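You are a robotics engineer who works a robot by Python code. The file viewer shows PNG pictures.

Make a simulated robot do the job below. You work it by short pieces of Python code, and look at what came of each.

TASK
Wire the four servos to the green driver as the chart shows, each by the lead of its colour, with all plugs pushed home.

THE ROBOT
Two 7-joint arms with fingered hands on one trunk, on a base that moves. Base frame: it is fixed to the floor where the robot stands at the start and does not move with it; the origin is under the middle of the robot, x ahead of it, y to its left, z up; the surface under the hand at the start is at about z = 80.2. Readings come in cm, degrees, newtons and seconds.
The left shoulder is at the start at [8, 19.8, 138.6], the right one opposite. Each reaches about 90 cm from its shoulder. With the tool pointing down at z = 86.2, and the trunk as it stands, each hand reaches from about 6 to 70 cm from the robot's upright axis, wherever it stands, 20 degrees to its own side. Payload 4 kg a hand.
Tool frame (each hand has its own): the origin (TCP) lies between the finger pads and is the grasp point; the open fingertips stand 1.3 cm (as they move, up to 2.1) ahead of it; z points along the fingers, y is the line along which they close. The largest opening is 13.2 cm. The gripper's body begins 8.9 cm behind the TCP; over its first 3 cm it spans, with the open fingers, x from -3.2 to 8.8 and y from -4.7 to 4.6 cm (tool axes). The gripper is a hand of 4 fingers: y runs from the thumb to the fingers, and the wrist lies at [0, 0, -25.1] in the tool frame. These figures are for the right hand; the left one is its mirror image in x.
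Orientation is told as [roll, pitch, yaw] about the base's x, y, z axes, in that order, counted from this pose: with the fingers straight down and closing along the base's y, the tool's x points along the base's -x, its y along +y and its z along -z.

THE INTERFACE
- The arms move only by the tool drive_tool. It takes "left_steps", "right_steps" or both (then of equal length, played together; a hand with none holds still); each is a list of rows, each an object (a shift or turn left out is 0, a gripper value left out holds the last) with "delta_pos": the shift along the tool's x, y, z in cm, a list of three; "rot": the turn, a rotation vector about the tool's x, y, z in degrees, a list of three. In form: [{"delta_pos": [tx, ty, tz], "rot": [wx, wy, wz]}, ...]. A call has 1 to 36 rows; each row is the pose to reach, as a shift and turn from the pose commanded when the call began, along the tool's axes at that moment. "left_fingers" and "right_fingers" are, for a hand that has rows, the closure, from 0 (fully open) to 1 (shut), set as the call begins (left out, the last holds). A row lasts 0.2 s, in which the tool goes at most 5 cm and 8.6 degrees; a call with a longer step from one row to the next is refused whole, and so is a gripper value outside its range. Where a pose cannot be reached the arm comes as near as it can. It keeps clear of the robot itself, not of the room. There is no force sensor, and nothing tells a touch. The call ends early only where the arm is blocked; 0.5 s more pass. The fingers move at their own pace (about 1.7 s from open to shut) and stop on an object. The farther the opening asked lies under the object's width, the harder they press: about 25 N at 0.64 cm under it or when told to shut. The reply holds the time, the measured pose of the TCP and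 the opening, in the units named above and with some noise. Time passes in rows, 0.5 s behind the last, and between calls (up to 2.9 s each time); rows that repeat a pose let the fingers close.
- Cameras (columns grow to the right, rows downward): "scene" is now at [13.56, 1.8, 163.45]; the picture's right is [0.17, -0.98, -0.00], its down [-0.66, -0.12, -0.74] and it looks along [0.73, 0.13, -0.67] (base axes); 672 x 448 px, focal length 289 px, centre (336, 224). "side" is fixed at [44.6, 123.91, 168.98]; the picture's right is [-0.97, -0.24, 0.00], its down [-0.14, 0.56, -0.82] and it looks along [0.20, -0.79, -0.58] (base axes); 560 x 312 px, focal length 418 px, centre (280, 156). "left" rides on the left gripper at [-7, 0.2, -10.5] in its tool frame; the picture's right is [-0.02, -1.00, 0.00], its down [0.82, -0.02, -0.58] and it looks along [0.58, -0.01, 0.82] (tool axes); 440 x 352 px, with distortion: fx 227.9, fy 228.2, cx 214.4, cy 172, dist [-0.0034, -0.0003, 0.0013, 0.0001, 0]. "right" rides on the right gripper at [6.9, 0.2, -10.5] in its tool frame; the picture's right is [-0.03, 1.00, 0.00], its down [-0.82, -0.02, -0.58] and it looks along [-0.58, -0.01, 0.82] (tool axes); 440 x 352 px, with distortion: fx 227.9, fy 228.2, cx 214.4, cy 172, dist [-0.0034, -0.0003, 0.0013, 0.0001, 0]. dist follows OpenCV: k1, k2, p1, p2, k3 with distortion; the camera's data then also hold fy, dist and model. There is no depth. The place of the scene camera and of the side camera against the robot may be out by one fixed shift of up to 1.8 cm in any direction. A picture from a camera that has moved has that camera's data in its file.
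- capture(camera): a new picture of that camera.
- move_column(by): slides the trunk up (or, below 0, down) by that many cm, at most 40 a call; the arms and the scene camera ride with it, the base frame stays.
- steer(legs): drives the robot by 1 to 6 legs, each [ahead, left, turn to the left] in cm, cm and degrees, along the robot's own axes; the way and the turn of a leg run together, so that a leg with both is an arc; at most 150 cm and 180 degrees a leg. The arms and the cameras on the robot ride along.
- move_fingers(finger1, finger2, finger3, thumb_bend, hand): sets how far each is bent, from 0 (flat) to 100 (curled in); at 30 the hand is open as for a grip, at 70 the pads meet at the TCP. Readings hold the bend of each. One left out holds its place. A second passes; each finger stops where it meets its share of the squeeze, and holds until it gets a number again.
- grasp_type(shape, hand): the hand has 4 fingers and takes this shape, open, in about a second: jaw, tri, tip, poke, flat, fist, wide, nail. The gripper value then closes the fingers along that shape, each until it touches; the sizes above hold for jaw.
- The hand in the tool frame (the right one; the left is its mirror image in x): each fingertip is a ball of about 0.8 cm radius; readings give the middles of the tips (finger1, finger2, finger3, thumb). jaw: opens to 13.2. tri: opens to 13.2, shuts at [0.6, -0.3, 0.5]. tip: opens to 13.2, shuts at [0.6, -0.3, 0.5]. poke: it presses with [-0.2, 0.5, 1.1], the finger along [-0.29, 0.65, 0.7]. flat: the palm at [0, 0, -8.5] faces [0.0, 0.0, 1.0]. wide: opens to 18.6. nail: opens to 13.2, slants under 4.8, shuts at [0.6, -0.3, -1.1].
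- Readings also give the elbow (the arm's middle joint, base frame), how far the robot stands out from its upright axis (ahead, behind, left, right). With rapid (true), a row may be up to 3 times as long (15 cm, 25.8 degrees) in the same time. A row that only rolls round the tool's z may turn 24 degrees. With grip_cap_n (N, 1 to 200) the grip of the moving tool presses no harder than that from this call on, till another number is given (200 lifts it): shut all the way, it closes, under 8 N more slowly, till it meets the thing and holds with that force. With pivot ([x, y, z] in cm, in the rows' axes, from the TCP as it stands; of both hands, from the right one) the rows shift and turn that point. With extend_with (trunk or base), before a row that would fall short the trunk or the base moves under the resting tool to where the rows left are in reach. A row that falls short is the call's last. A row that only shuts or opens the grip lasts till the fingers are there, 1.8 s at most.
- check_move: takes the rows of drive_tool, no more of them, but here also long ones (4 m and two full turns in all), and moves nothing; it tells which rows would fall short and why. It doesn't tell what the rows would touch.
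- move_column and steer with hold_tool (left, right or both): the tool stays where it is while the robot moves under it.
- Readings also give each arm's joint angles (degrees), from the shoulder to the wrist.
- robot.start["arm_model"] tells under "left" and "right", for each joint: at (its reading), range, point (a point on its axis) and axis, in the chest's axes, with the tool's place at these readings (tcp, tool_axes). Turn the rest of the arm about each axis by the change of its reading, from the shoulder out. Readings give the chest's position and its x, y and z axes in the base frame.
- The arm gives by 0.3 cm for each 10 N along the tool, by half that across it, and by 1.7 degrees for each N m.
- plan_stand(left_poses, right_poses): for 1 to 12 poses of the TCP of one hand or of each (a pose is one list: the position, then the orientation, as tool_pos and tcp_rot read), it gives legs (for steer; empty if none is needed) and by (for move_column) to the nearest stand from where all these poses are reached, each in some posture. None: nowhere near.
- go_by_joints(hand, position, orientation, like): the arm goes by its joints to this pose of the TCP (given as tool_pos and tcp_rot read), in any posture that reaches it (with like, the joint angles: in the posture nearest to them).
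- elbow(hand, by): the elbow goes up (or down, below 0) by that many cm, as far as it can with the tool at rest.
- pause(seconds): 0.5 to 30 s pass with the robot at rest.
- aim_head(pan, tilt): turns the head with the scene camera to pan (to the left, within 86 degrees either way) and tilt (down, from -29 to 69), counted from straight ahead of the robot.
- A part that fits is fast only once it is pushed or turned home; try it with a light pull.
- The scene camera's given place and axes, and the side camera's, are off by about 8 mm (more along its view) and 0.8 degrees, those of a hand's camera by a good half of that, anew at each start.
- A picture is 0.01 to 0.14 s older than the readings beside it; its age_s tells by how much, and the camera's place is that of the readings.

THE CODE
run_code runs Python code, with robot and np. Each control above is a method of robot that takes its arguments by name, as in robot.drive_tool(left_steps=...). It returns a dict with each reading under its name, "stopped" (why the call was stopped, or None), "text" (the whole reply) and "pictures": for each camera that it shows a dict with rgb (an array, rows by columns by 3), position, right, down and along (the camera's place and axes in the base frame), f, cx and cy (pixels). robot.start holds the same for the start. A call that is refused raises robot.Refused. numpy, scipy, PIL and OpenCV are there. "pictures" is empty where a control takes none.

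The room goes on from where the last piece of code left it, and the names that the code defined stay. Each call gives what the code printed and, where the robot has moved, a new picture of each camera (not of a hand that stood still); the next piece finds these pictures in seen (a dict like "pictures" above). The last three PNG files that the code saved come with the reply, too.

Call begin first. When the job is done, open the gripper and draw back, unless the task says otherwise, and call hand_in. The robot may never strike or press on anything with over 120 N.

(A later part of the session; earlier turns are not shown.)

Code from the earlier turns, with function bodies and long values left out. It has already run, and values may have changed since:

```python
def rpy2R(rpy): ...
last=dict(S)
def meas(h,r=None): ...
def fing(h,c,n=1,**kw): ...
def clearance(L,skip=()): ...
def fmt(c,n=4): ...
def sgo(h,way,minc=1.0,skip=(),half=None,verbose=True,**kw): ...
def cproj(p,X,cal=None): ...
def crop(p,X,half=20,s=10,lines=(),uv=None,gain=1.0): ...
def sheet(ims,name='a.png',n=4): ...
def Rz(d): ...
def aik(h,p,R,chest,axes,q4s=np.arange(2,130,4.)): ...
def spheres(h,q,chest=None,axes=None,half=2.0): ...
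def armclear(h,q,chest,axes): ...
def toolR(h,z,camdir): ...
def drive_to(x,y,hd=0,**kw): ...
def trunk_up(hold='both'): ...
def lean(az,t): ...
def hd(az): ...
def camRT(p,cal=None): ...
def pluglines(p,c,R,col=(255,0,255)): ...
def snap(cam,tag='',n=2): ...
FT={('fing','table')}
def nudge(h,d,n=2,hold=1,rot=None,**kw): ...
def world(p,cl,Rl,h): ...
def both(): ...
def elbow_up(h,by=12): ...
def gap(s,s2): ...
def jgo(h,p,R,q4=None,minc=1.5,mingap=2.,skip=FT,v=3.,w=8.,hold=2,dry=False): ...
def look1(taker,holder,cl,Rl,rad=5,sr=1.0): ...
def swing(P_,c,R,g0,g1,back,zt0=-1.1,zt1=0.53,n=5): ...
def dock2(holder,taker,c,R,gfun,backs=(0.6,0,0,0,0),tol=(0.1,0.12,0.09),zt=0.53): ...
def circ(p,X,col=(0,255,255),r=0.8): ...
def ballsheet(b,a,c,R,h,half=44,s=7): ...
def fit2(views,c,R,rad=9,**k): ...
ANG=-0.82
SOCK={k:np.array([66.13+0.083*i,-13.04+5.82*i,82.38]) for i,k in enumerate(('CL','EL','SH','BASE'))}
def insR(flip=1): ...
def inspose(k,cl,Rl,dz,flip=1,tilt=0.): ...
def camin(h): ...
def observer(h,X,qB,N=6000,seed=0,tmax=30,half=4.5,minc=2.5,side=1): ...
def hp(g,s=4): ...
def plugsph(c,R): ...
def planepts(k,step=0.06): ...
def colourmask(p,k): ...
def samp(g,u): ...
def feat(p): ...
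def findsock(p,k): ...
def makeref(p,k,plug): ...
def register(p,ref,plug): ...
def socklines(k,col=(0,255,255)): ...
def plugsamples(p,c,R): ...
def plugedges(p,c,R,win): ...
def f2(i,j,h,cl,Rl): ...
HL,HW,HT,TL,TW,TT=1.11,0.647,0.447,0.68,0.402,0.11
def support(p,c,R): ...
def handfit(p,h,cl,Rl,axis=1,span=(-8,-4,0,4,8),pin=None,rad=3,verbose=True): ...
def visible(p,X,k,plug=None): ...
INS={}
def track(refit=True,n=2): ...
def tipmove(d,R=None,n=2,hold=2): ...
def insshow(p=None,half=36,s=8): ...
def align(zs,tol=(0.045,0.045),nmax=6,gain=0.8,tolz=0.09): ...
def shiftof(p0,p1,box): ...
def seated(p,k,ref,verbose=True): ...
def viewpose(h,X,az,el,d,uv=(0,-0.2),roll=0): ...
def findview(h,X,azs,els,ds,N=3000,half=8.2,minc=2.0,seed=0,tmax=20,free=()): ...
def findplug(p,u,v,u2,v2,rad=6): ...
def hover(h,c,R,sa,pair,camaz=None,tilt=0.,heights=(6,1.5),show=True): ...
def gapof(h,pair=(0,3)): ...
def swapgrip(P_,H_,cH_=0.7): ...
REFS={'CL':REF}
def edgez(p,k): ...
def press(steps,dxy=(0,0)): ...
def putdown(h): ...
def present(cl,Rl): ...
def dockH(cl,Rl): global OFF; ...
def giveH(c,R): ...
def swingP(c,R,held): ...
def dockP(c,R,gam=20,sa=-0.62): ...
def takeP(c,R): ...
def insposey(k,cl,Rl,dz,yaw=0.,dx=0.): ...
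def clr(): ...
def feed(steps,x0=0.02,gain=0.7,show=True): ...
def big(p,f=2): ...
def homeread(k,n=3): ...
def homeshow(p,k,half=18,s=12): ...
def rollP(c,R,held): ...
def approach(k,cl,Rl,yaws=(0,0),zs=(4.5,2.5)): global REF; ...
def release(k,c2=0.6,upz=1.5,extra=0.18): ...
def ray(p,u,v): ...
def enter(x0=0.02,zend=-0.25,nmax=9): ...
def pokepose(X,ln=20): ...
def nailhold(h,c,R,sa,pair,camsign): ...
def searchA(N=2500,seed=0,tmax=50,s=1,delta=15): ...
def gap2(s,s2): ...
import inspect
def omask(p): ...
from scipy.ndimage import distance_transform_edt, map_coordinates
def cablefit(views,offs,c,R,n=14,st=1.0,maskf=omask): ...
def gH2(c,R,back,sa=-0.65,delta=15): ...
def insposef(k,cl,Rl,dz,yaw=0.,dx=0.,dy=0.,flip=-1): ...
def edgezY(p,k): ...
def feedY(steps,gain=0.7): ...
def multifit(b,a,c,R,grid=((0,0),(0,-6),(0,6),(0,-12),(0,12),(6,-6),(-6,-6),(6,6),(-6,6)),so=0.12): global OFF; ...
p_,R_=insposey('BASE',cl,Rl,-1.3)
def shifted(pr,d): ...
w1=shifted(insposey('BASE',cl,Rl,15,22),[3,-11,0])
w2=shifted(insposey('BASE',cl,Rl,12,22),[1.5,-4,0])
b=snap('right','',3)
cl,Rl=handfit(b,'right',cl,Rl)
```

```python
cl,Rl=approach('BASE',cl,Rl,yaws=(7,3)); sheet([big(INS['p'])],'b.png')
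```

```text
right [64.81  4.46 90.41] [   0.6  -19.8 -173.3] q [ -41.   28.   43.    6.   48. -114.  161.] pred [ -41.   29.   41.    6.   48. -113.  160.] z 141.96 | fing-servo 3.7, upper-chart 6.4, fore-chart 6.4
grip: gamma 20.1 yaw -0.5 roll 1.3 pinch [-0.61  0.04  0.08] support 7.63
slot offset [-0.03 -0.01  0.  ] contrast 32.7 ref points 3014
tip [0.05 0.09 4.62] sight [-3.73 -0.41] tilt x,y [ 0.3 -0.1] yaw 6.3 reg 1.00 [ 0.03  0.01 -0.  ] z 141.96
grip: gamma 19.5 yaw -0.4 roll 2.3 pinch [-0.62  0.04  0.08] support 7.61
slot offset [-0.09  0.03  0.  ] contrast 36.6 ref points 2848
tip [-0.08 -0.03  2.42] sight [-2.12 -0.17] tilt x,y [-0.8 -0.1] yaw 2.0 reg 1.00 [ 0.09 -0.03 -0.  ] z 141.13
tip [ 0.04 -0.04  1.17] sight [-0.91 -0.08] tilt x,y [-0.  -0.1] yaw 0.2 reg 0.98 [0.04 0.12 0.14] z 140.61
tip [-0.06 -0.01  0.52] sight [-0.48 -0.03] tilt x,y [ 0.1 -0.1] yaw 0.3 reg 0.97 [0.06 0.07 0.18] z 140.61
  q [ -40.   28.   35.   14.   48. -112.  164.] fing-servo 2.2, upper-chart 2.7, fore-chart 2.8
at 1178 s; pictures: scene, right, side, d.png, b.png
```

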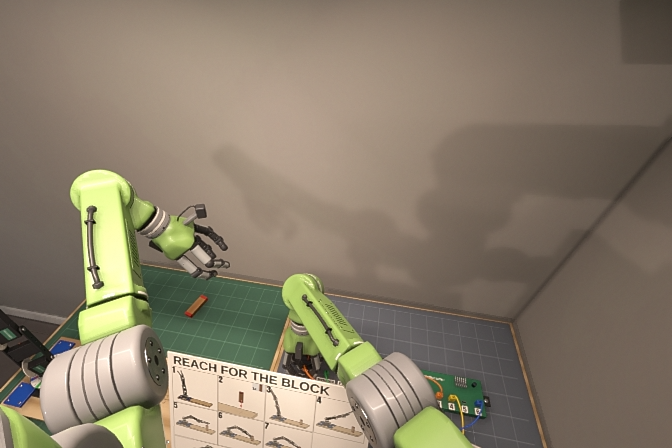

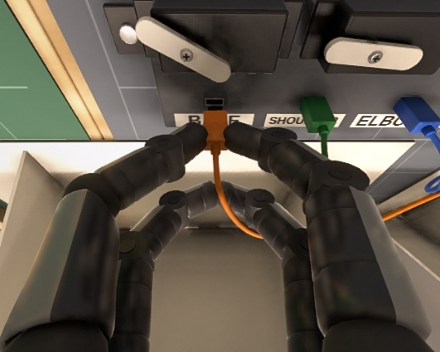

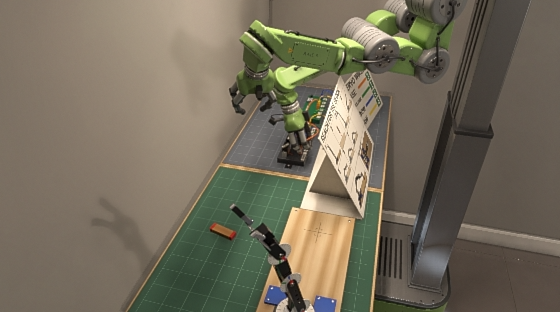

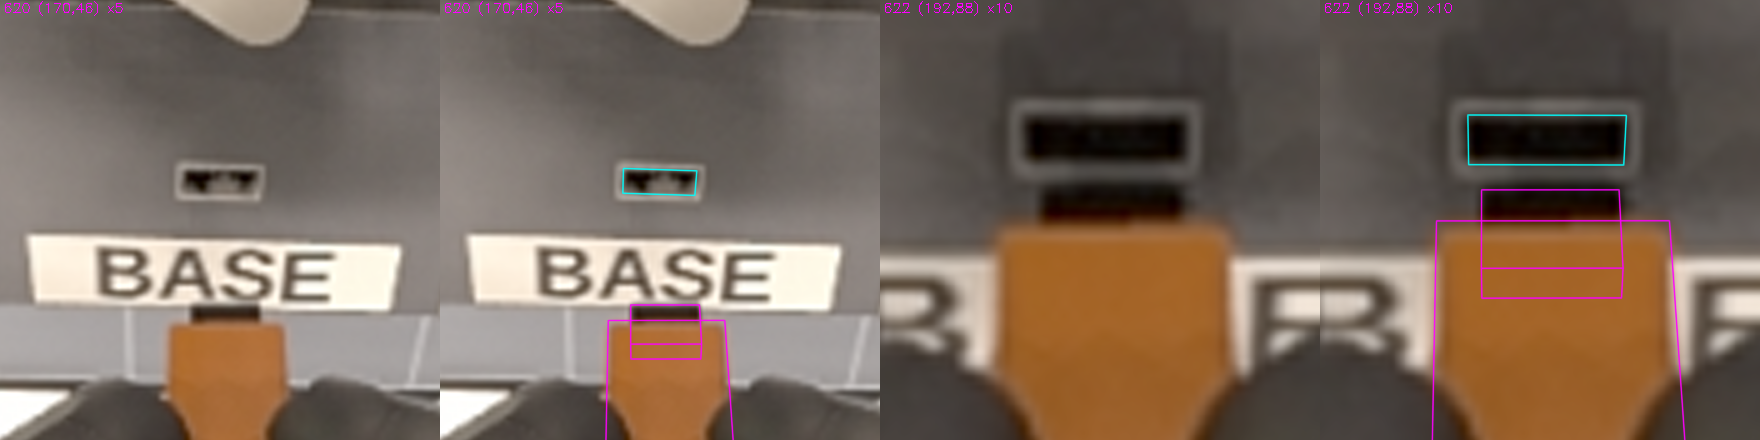

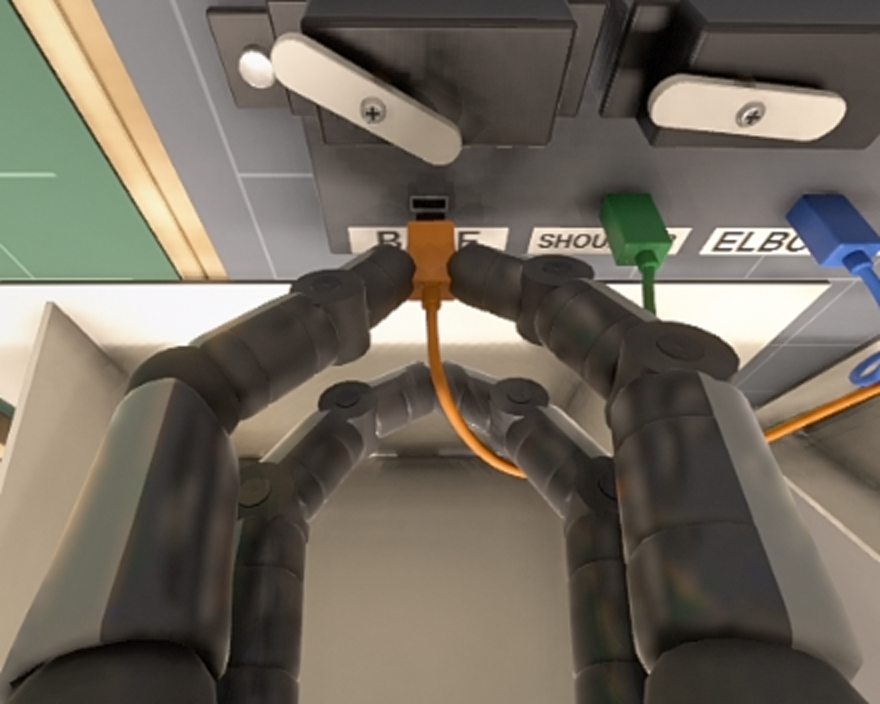

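```python
tipmove([0,0,0.5]); trunk_up(); clr(); elbow_up('right',3); trunk_up(); clr(); track(refit=False)
tipmove(np.array([0,0,0.4])-INS['e'],insR()); track(refit=False); clr(); sheet(insshow(half=22,s=10),'a.png')
```

```text
q [ -40.   30.   34.    9.   46. -108.  161.] fing-servo 2.4, fore-chart 4.1, upper-chart 4.1
  q [ -40.   32.   32.    5.   44. -103.  158.] fing-servo 2.5, fore-chart 4.8, upper-chart 5.1
tip [0.02 0.08 0.99] sight [-0.79  0.05] tilt x,y [-0.  -0.1] yaw 0.2 reg 0.94 [ 0.1  -0.02  0.04] z 142.57
tip [-0.05 -0.09  0.38] sight [-0.36 -0.1 ] tilt x,y [-0.1 -0.1] yaw -0.3 reg 0.95 [0.21 0.04 0.08] z 142.36
  q [ -40.   32.   32.    6.   44. -104.  159.] fing-servo 2.0, fore-chart 4.4, upper-chart 4.6
at 1183 s; pictures: scene, side, a.png
```

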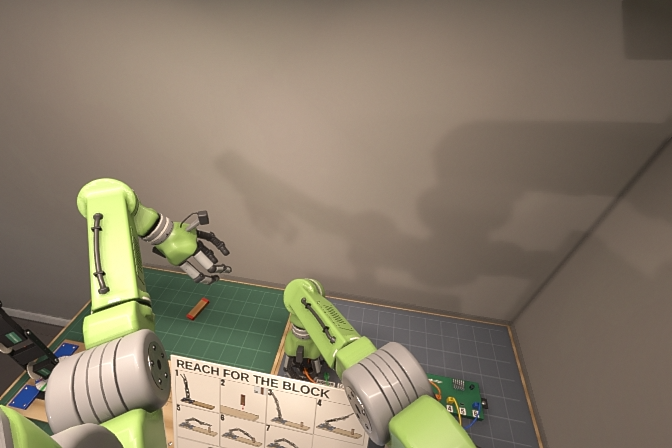

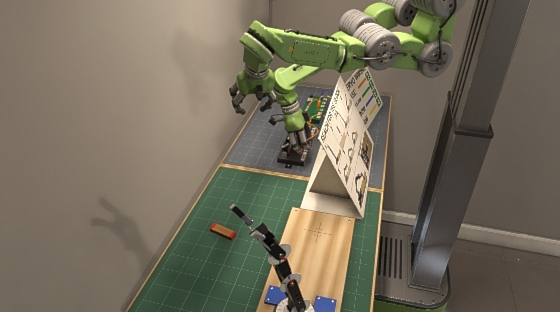

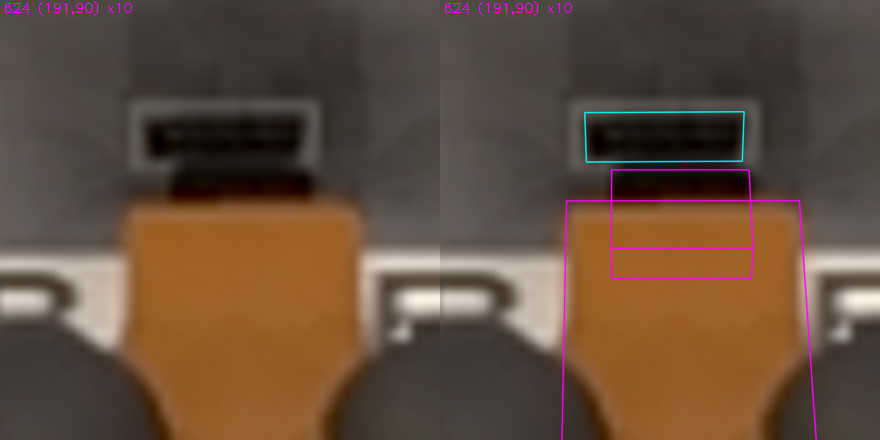

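```python
enter(); clr(); p_=snap('right','',2); handfit(p_,'right',cl,Rl)
```

```text
tip [-0.03  0.06  0.13] sight [-0.14  0.06] tilt x,y [-0.1 -0.1] yaw -0.3 reg 0.98 [0.08 0.03 0.03] z 141.9
tip [0.07 0.01 0.01] sight [0.06 0.01] tilt x,y [-0.1 -0.1] yaw -0.2 reg 0.99 [ 0.04  0.   -0.  ] z 141.62
tip [ 0.07 -0.01 -0.08] sight [ 0.13 -0.01] tilt x,y [ 0.1 -0. ] yaw -0.4 reg 0.99 [-0.01  0.01  0.03] z 141.62
tip [ 0.09  0.   -0.13] sight [0.2  0.01] tilt x,y [ 0.1 -0.1] yaw -0.4 reg 0.98 [-0.01  0.01  0.03] z 141.62
tip [ 0.01 -0.01 -0.23] sight [ 0.19 -0.  ] tilt x,y [ 0.  -0.1] yaw -0.3 reg 0.98 [ 0.11 -0.09  0.  ] z 141.62
tip [ 0.13  0.03 -0.28] sight [0.35 0.04] tilt x,y [ 0.2 -0.1] yaw -0.3 reg 0.98 [-0.02 -0.04  0.06] z 141.62
  q [ -40.   32.   30.   11.   45. -106.  160.] fing-servo 1.4, fore-chart 3.3, upper-chart 3.4
grip: gamma 18.2 yaw -0.3 roll 2.2 pinch [-0.58  0.06  0.12] support 5.38
at 1189 s; pictures: scene, right, side, a.png
```

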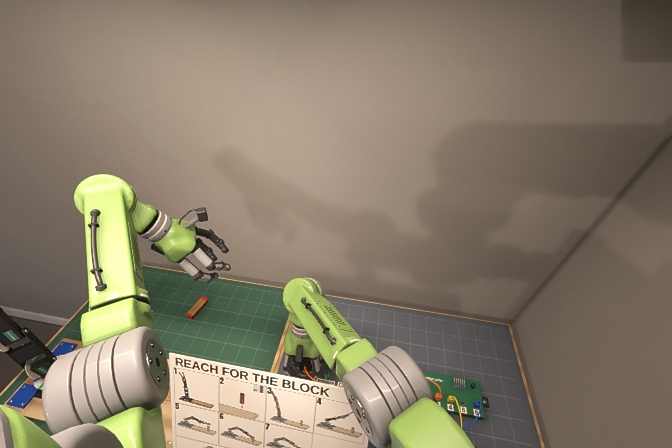

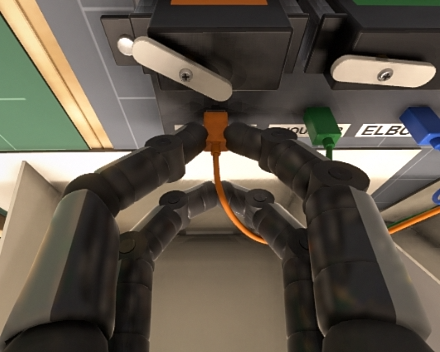

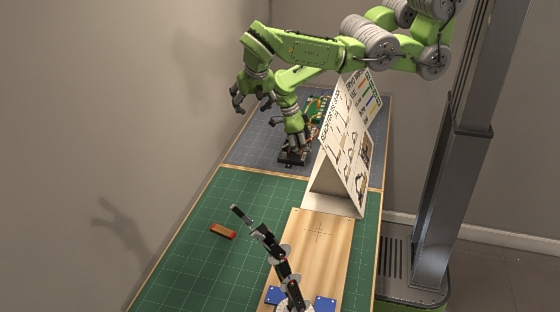

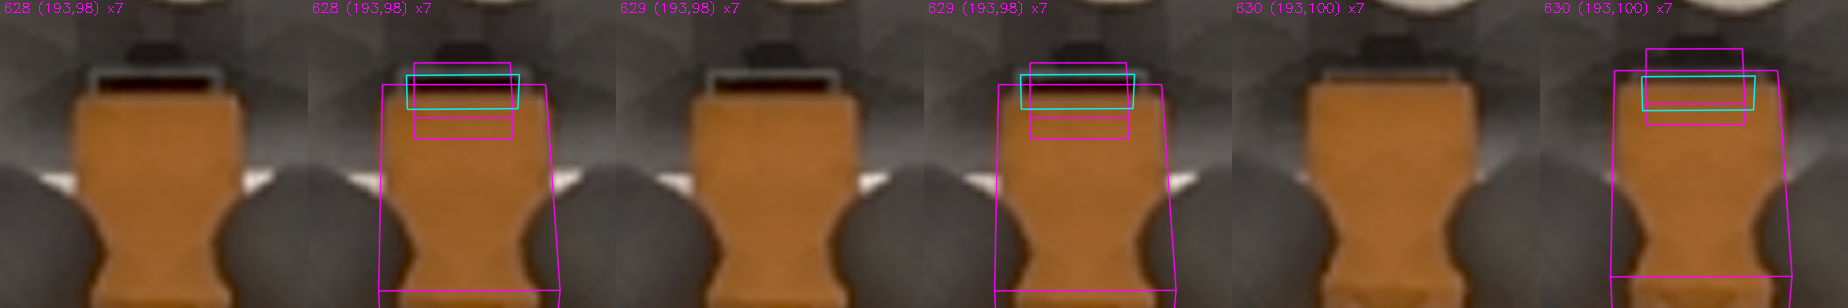

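```python
feed([0.18,0.2,0.2],x0=0.0); clr()
```

```text
few points 113
tip [ 0.07  0.04 -0.66] sight [0.61 0.06] tilt x,y [ 0.2 -0. ] yaw -0.3 reg 0.00 [0. 0. 0.] z 141.62
   edges [0.04 0.09]
few points 134
tip [-0.01  0.01 -0.78] sight [0.62 0.03] tilt x,y [0.3 0. ] yaw -0.2 reg 0.00 [0. 0. 0.] z 141.49
   edges [-0.42  0.05]
tip [ 0.01  0.12 -0.81] sight [0.66 0.14] tilt x,y [0.4 0.1] yaw -0.2 reg 0.93 [ 0.06  0.05 -0.07] z 141.49
   edges [-0.23  0.03]
  q [ -40.   32.   28.   11.   45. -105.  160.] fing-servo 0.9, fore-chart 3.0, upper-chart 3.0
at 1191 s; pictures: scene, right, side, a.png
```

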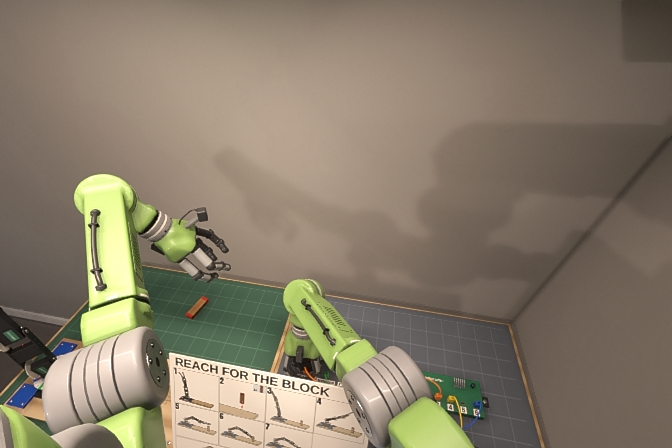

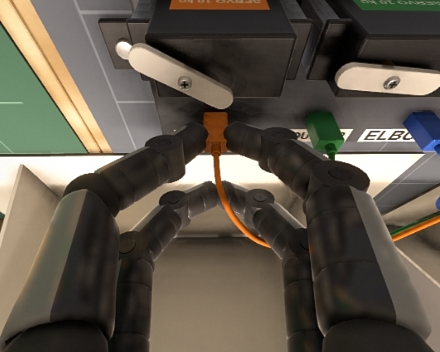

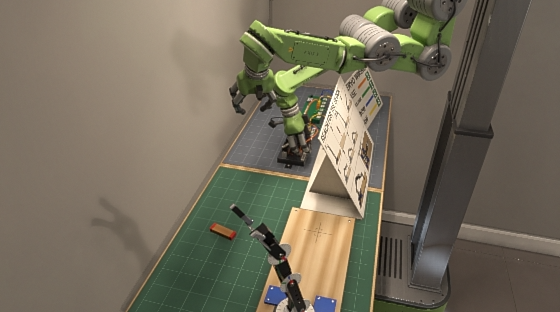

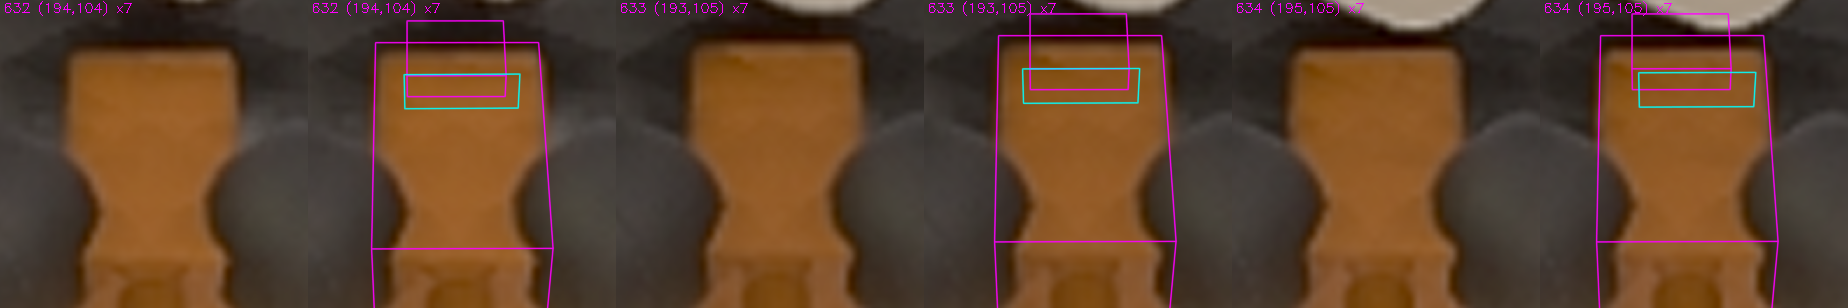

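```python
tipmove([0,-0.03,-0.15],n=2); p=track(refit=False); clr(); print(last['right_fingertips'])
tipmove([0,0,0.45],n=2); fing('right',0.8); p=homeread('BASE'); im=homeshow(p,'BASE'); im2=[big(p)]
nudge('right',[0.2,0,1.5],n=3); fing('right',0.72); p=homeread('BASE'); im+=homeshow(p,'BASE'); im2.append(big(p)); sheet(im,'a.png'); sheet(im2,'b.png'); clr()
```

```text
few points 143
tip [-0.03  0.11 -0.8 ] sight [0.61 0.13] tilt x,y [0.5 0.2] yaw -0.2 reg 0.00 [0. 0. 0.] z 141.45
  q [ -40.   32.   28.   11.   44. -105.  159.] fing-servo 0.8, fore-chart 2.9, upper-chart 2.9
[[1.84, 1.23, 0.4], [-1.79, 0.53, 0.12], [-1.73, -0.51, 0.19], [1.98, -1.04, 0.4]]
BASE edges [-0.43  0.09] reg 0.94
BASE edges [0.08 0.14] reg 0.97
  q [ -40.   28.   34.   12.   47. -110.  163.] fing-servo 2.3, upper-chart 3.2, fore-chart 3.3
at 1196 s; pictures: scene, right, side, a.png, b.png
```

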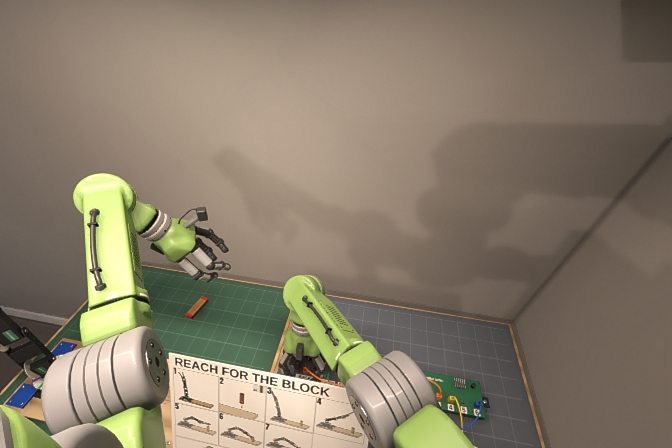

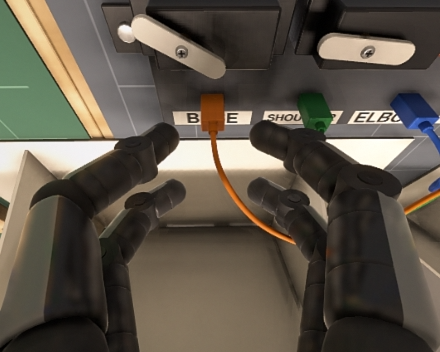

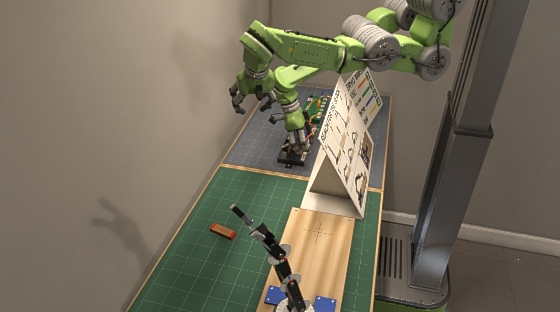

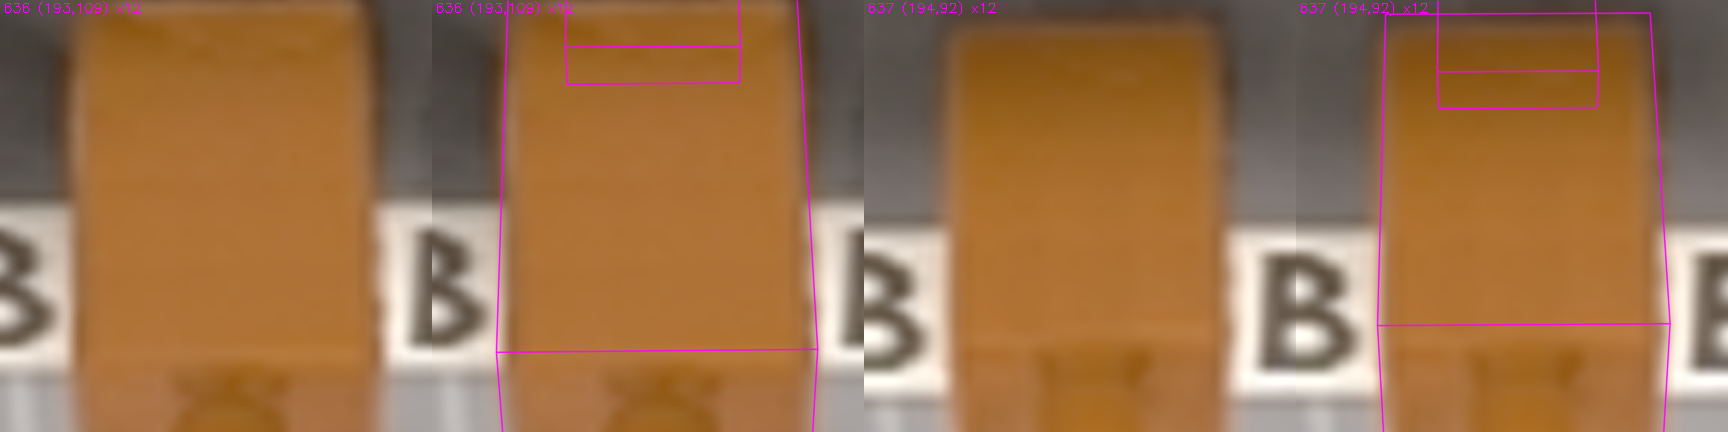

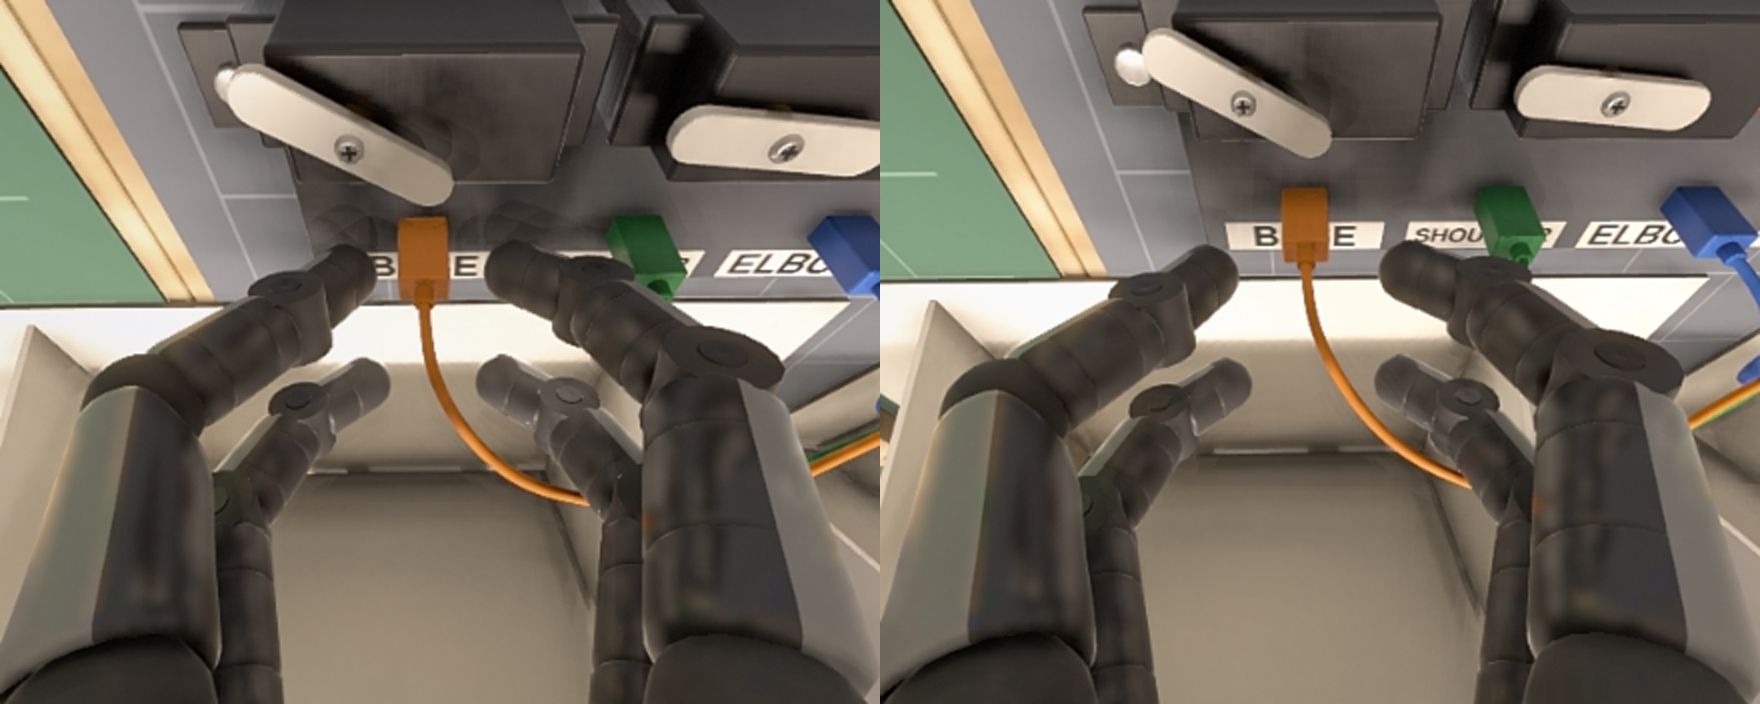

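```python
print([ (k,edgez(p,k)) for k in ('BASE','SH','EL')])
def prof(p,k,z0,zs=np.arange(-0.3,0.41,0.05),yy=(-.42,.42)):
    sg=np.sign(camRT(p)[1][0]-SOCK[k][0]); o=[]
    for z in zs:
        X=SOCK[k]+np.array([[sg*HT,y,z0+z] for y in np.linspace(*yy,13)])@Rz(ANG).T; u=cproj(p,X)
        o.append([map_coordinates(p['rgb'][:,:,ch].astype(float),u[:,::-1].T,order=1).mean() for ch in range(3)])
    return np.array(o).round().astype(int).T
for k in ('BASE','SH'):
    print(k); print(prof(p,k,0)); print(prof(p,k,2*HL))
sheet([crop(p,SOCK[k]+[0,0,1.2],26,9,ln,gain=1.8) for k in ('BASE','SH') for ln in ([],[pluglines(p,SOCK[k]+[0,0,HL],insR())])],'a.png')
pt,Rt=meas('right')
sgo('right',[(pt+[0.8,-0.3,1.6],Rz(2)@Rt),(pt+[3.2,-0.6,3.0],Rz(5)@Rt)],v=0.8,w=3,skip=FT,minc=0.8,hold=2)
p=homeread('BASE'); sheet([big(p)],'b.png'); print([ (k,edgez(p,k)) for k in ('BASE','SH','EL')])
```

```text
[('BASE', array([0.08, 0.14])), ('SH', array([ 0.01, -0.03])), ('EL', array([ 0.04, -0.03]))]
BASE
[[45 43 39 36 36 36 41 48 60 69 73 77 81 84 86]
 [38 36 33 30 28 26 26 27 33 36 35 36 37 38 40]
 [35 34 30 27 24 21 17 15 15 13  8  5  4  4  4]]
[[136 136 137 137 138 139 140 141 138 131 125 122 121 121 122]
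 [ 65  66  66  67  67  67  69  70  67  63  58  57  57  58  59]
 [ 18  18  18  19  19  18  20  20  19  15  13  13  14  16  17]]
SH
[[40 37 34 32 29 26 23 18 15 13 12 11 11 11 12]
 [37 34 32 31 30 29 29 29 30 32 33 34 36 37 38]
 [35 32 30 28 26 24 21 17 15 14 13 13 13 14 15]]
[[ 26  26  25  24  24  33  50  52  51  48  45  44  46  50  53]
 [ 58  58  58  58  61  73  94  99 101  98  93  89  86  86  85]
 [ 28  28  27  26  26  34  50  52  52  49  45  43  44  47  49]]
right [68.1   3.71 89.62] [   0.1  -19.4 -173.9] q [ -38.   34.   32.   12.   49. -116.  160.] pred [ -38.   37.   29.   10.   47. -114.  158.] z 140.93 | fing-servo 1.1, upper-chart 5.6, fore-chart 6.0
BASE edges [-0.45  0.07] reg 0.93
[('BASE', array([-0.45,  0.07])), ('SH', array([ 0.06, -0.25])), ('EL', array([ 0.03, -0.07]))]
at 1198 s; pictures: scene, right, side, a.png, b.png
```

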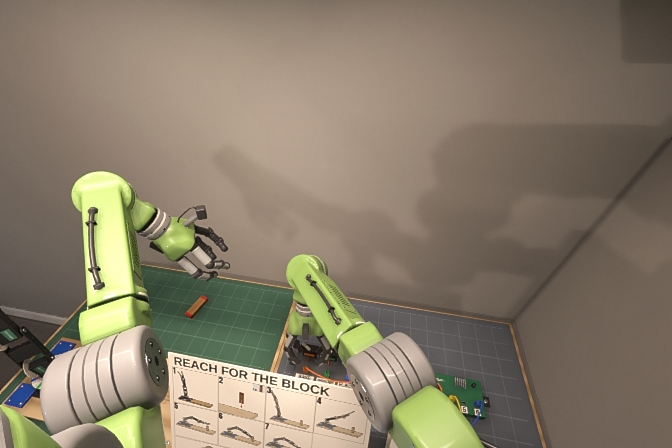

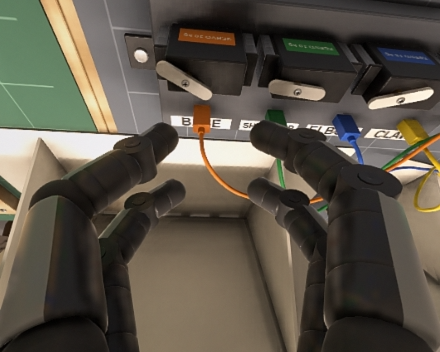

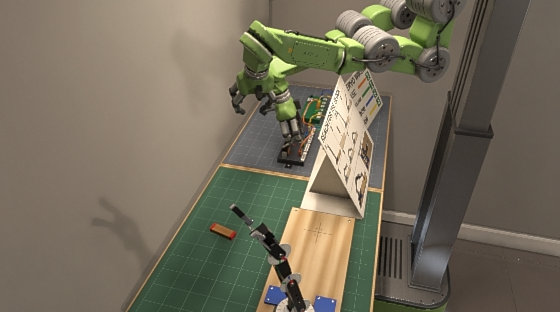

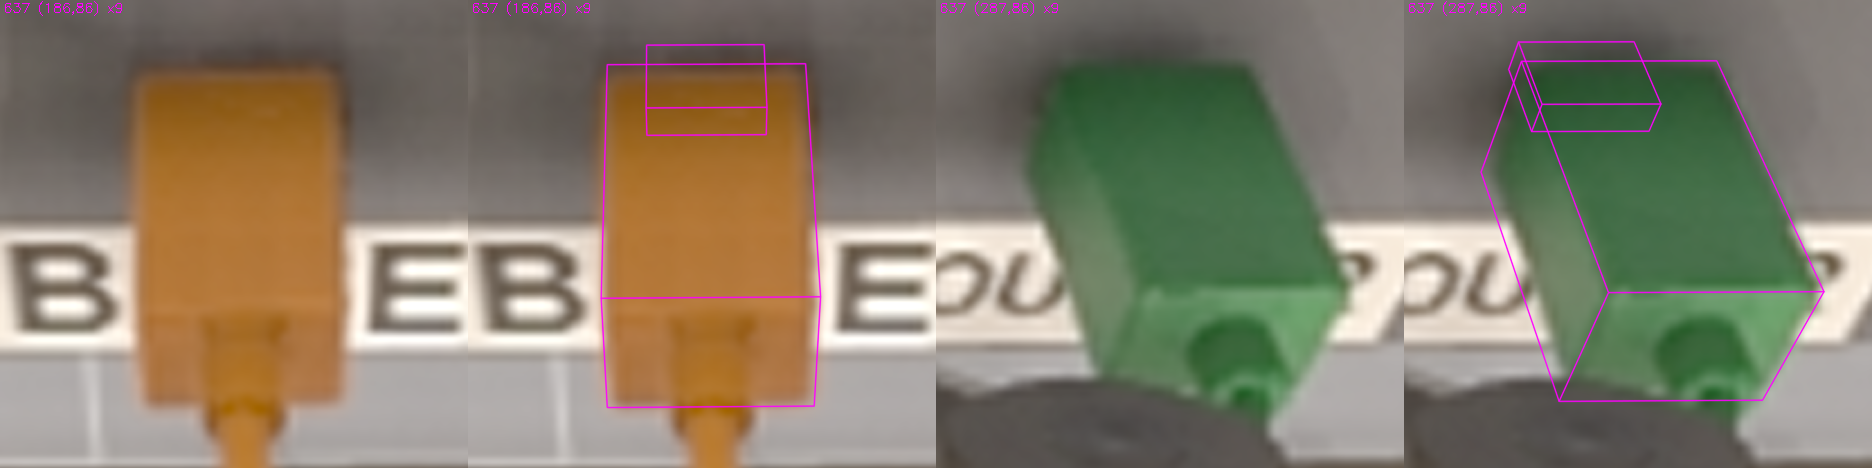

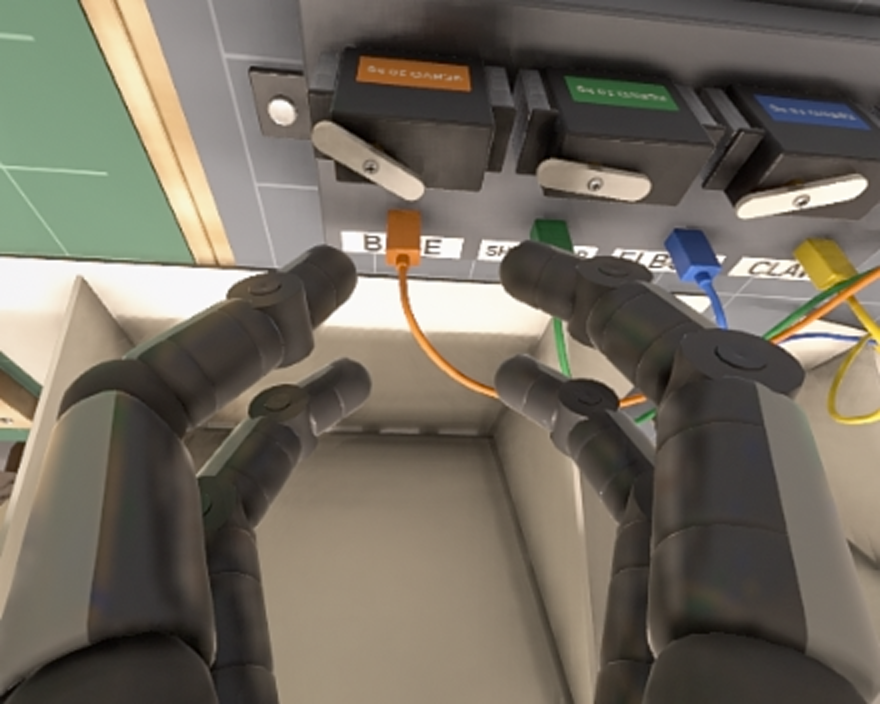

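```python
pt,Rt=meas('right')
sgo('right',[(pt+[1.5,-0.5,2.5],Rz(4)@Rt),(pt+[2.5,-3,6.5],Rz(12)@Rt)],v=1.0,w=3,skip=FT,minc=0.8,hold=2); trunk_up(); both()
p=homeread('BASE'); sheet([big(p),big(snap('left','',1))],'b.png'); print([ (k,edgez(p,k)) for k in ('BASE','SH','EL','CL')])
sheet([crop(p,SOCK[k]+[0,0,1.2],18,12,ln,gain=1.6) for k in ('BASE','SH') for ln in ([],[pluglines(p,SOCK[k]+[0,0,HL],insR())])],'a.png')
```

```text
right [70.51  0.77 95.97] [   0.1  -19.4 -161.7] q [ -36.   32.   44.    9.   53. -131.  155.] pred [ -36.   34.   42.    9.   53. -130.  154.] z 140.71 | fing-servo 7.5, upper-chart 9.6, fore-chart 10.0
left [  36.   -2.   96.   13.   82. -136.   54.] z 142.03 fing-wall 12.1, fing-chart 13.7, cam-wall 14.8
right [ -36.   33.   41.    9.   51. -127.  153.] z 142.03 fing-servo 7.3, upper-chart 10.1, neck-wall 10.4
BASE edges [0.1  0.09] reg 0.85
[('BASE', array([0.1 , 0.09])), ('SH', array([ 0.05, -0.06])), ('EL', array([ 0.02, -0.06])), ('CL', array([-0.01, -0.11]))]
at 1204 s; pictures: scene, right, side, b.png, a.png
```

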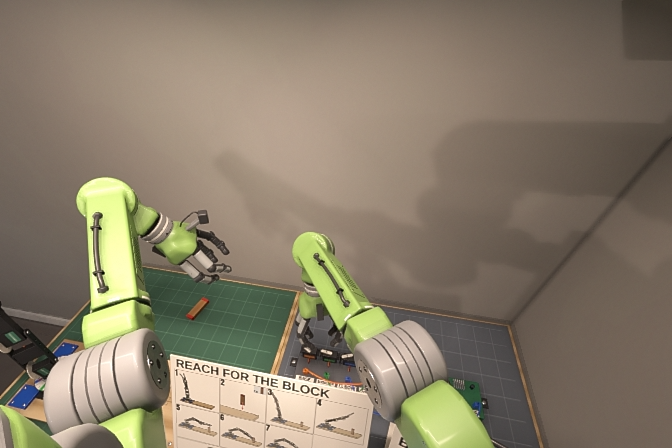

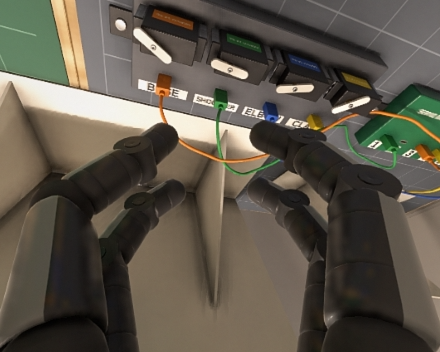

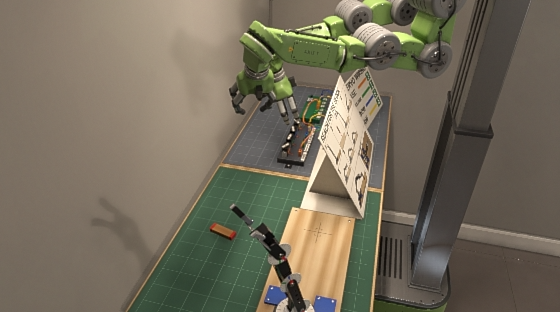

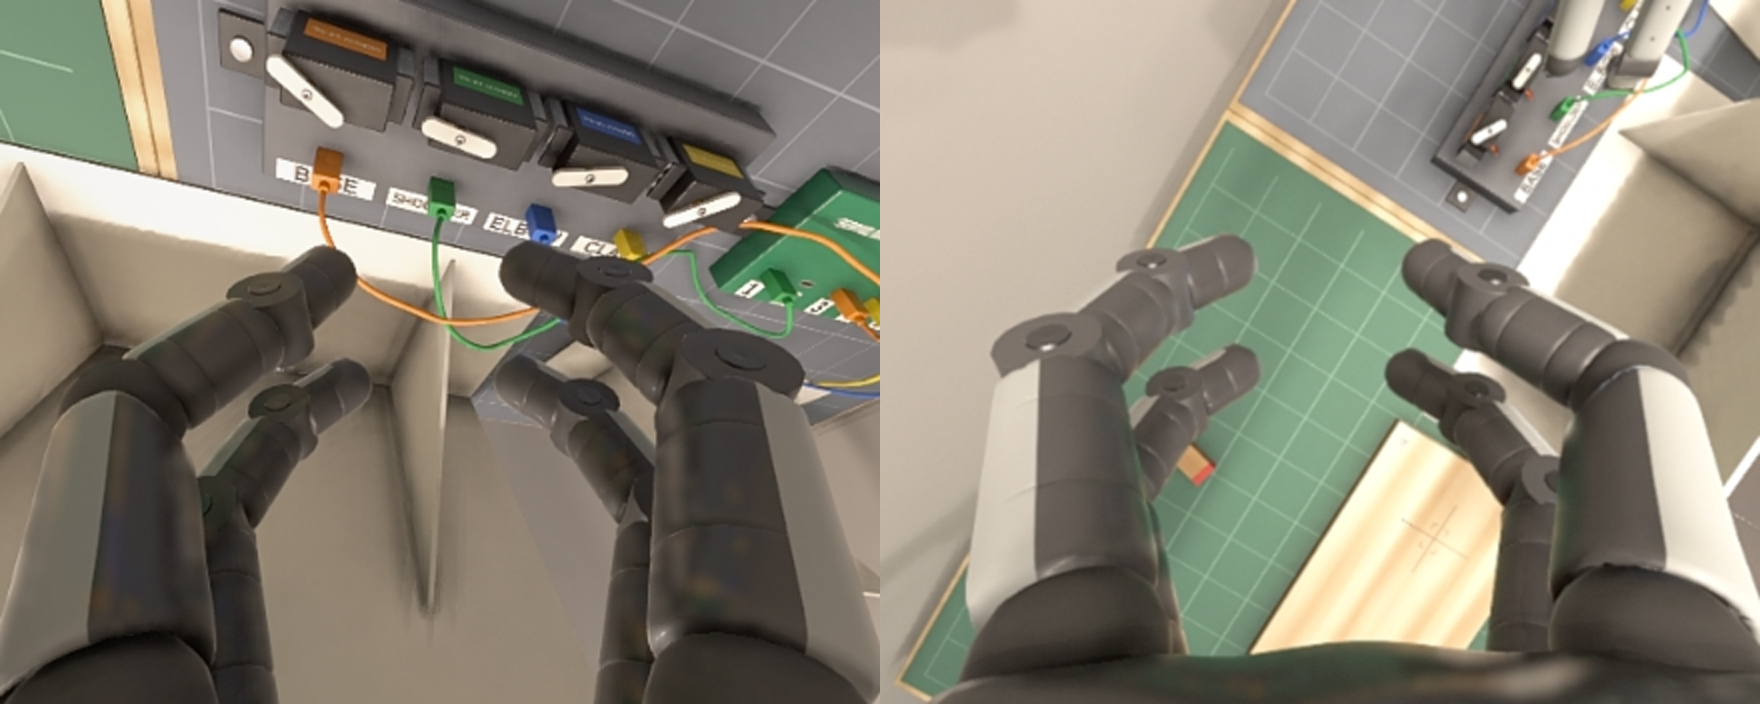

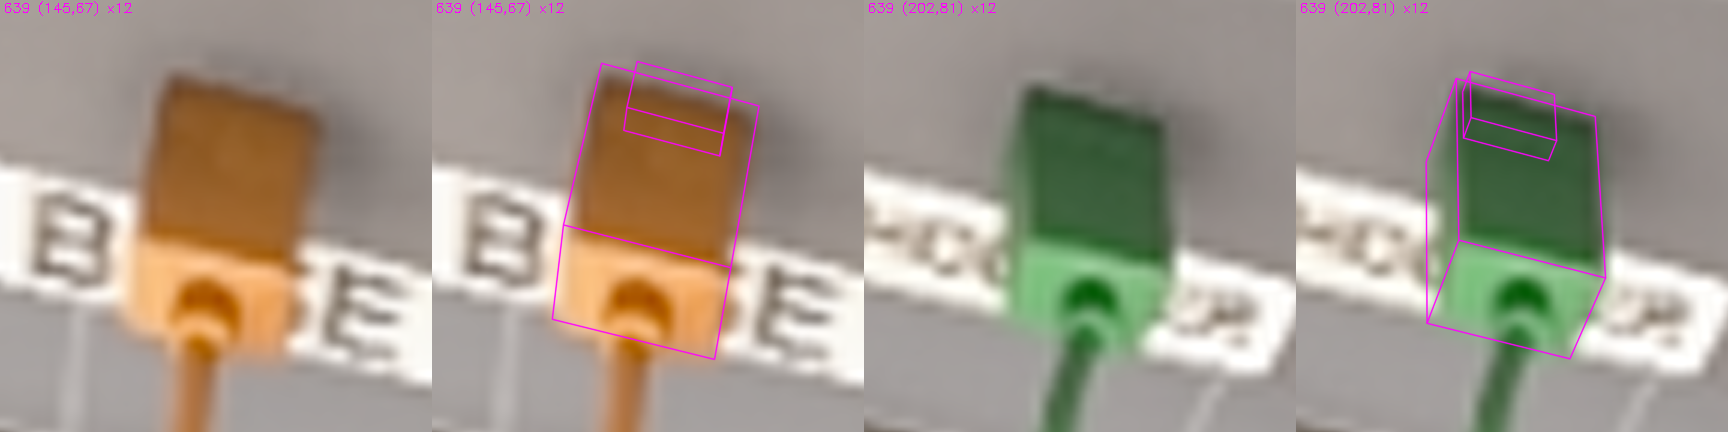

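```python
jgo('right',[76,-22,102],toolR('right',lean(-20,14),hd(10)),v=2,w=7); trunk_up(); both()
free=[(65,y,88,4.5) for y in range(-42,6,3)]+[(70,-26,88,4),(71,-20,86,4),(61,-35,91,4),(61,-10,91,4)]
VL=findview('left',SOCK['BASE']+[0,0,0.5],(55,110),(3,25),(9,20),N=60000,half=3.2,minc=2.5,tmax=40,free=free)
VR=findview('right',SOCK[3]+[0,0,0.5],(-50,30),(3,30),(9,20),N=60000,half=3.2,minc=2.5,tmax=40,free=free)
```

```text
right [ 76.03 -22.05 101.89] err 0.1 q [  -6.    5.   76.   17.   62. -142.  143.] plan [  -6.    6.   74.   18.   62. -143.  143.] z 141.66 cam-wall 5.6, neck-wall 7.0 | path cam-wall 5.2 gap 17.2
left [  36.   -2.   96.   13.   82. -136.   54.] z 142.29 fing-wall 12.0, fing-chart 13.8, cam-wall 14.6
right [  -6.    5.   76.   16.   61. -140.  141.] z 142.29 cam-wall 5.6, neck-wall 7.0, fore-wall 7.8
59999 0
56925 0
at 1209 s; pictures: scene, right, side
```

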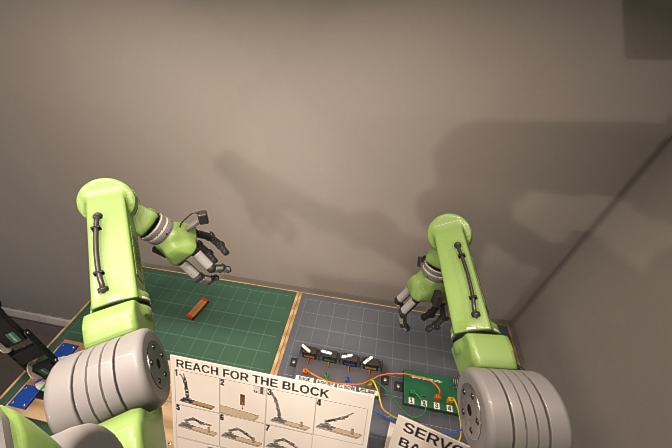

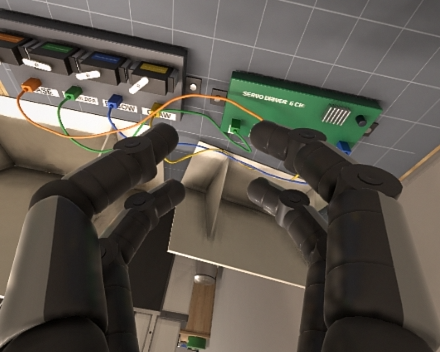

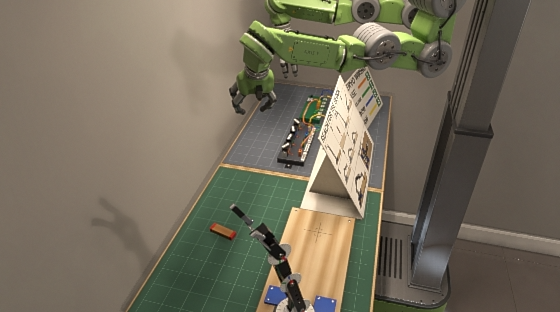

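```python
src=inspect.getsource(findview).replace('def findview(h,X,azs,els,ds,','def findview2(h,X,azs,els,ds,zmin=83.,').replace('p[2]<86','p[2]<zmin').replace('<85.5: continue','<zmin: continue')
exec(src)
VL=findview2('left',SOCK['BASE']+[0,0,0.5],(50,110),(5,42),(10,24),N=60000,half=4.2,minc=2.5,tmax=45,free=free)
VR=findview2('right',SOCK[3]+[0,0,0.5],(-60,30),(5,45),(10,24),N=60000,half=4.2,minc=2.5,tmax=45,free=free)
```

```text
29829 55
25.9 [72.2 12.1 88.3] [-19.  41.  32.] [  20.   27.   30.   14.   77. -133.  158.] d,az,el (24, 52, 21) clear (2.9, np.float64(2.6))
28.5 [71.5 10.6 89.9] [15. 47. 75.] [  18.   33.   16.   24.   90. -148. -157.] d,az,el (23, 59, 23) clear (3.0, np.float64(2.6))
29.2 [76.   9.5 88.3] [ 41.  25. 132.] [  18.   39.   15.   14.   78. -124. -127.] d,az,el (21, 66, 28) clear (2.8, np.float64(4.4))
22102 49
25.9 [ 76.  -31.4  88.4] [-24. -31. 164.] [  16.   40.   16.   14.   68. -125.  138.] d,az,el (23, -22, 25) clear (3.5, np.float64(4.1))
26.6 [ 77.5 -32.   85.1] [ -2. -14. 175.] [   4.   21.   41.   14.   37. -109.  126.] d,az,el (24, -8, 26) clear (2.8, np.float64(5.2))
27.5 [ 74.4 -36.8  87.7] [ -3. -21. 157.] [  14.   19.   45.   14.   49. -122.  141.] d,az,el (24, -32, 29) clear (3.1, np.float64(6.4))
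at 1209 s; pictures: none, as the robot has not moved
```

```python
Rv=rpy2R([-2,-15,172]); 
r=jgo('right',[76.5,-32.5,96],Rv,q4=14,v=2); trunk_up()
r=sgo('right',[(np.array([76.5,-32.5,88.5]),Rv)],v=1.5,minc=2,hold=2); both()
pD=snap('right','',6); d,q=register(pD,REFS[4],None); print(d,q,[(k,edgez(pD,k)) for k in (1,3,4,6)])
sheet([big(pD)],'b.png'); sheet([crop(pD,SOCK[3]*.5+SOCK[4]*.5+[0,0,1.2],36,12,ln,gain=1.6) for ln in ([],[pluglines(pD,SOCK[k]+[0,0,HL],insR()) for k in (3,4)])],'a.png')
```

```text
right [ 76.58 -32.56  95.94] err 0.1 q [   5.   10.   64.   15.   50. -131.  140.] plan [   6.   10.   63.   15.   50. -130.  140.] z 142.29 cam-wall 4.7, neck-wall 5.8 | path cam-wall 4.6 gap 27.4
right [ 76.71 -32.42  88.39] [ -1.9 -15.1 171.6] q [   5.   16.   47.   18.   42. -117.  132.] pred [   5.   16.   46.   18.   42. -117.  132.] z 142.23 | cam-wall 4.8, fing-driver 4.8, neck-wall 5.8
left [  36.   -2.   96.   12.   82. -135.   53.] z 142.23 fing-wall 12.0, fing-chart 13.7, cam-wall 14.7
right [   5.   16.   47.   18.   42. -117.  132.] z 142.23 cam-wall 4.8, fing-driver 4.8, neck-wall 5.8
[-0.15  0.02 -0.14] 0.70938617 [(1, array([ 0.29, -0.4 ])), (3, array([ 0.04, -0.07])), (4, array([ 0.05, -0.08])), (6, array([ 0.49, -0.07]))]
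at 1214 s; pictures: scene, right, side, b.png, a.png
```

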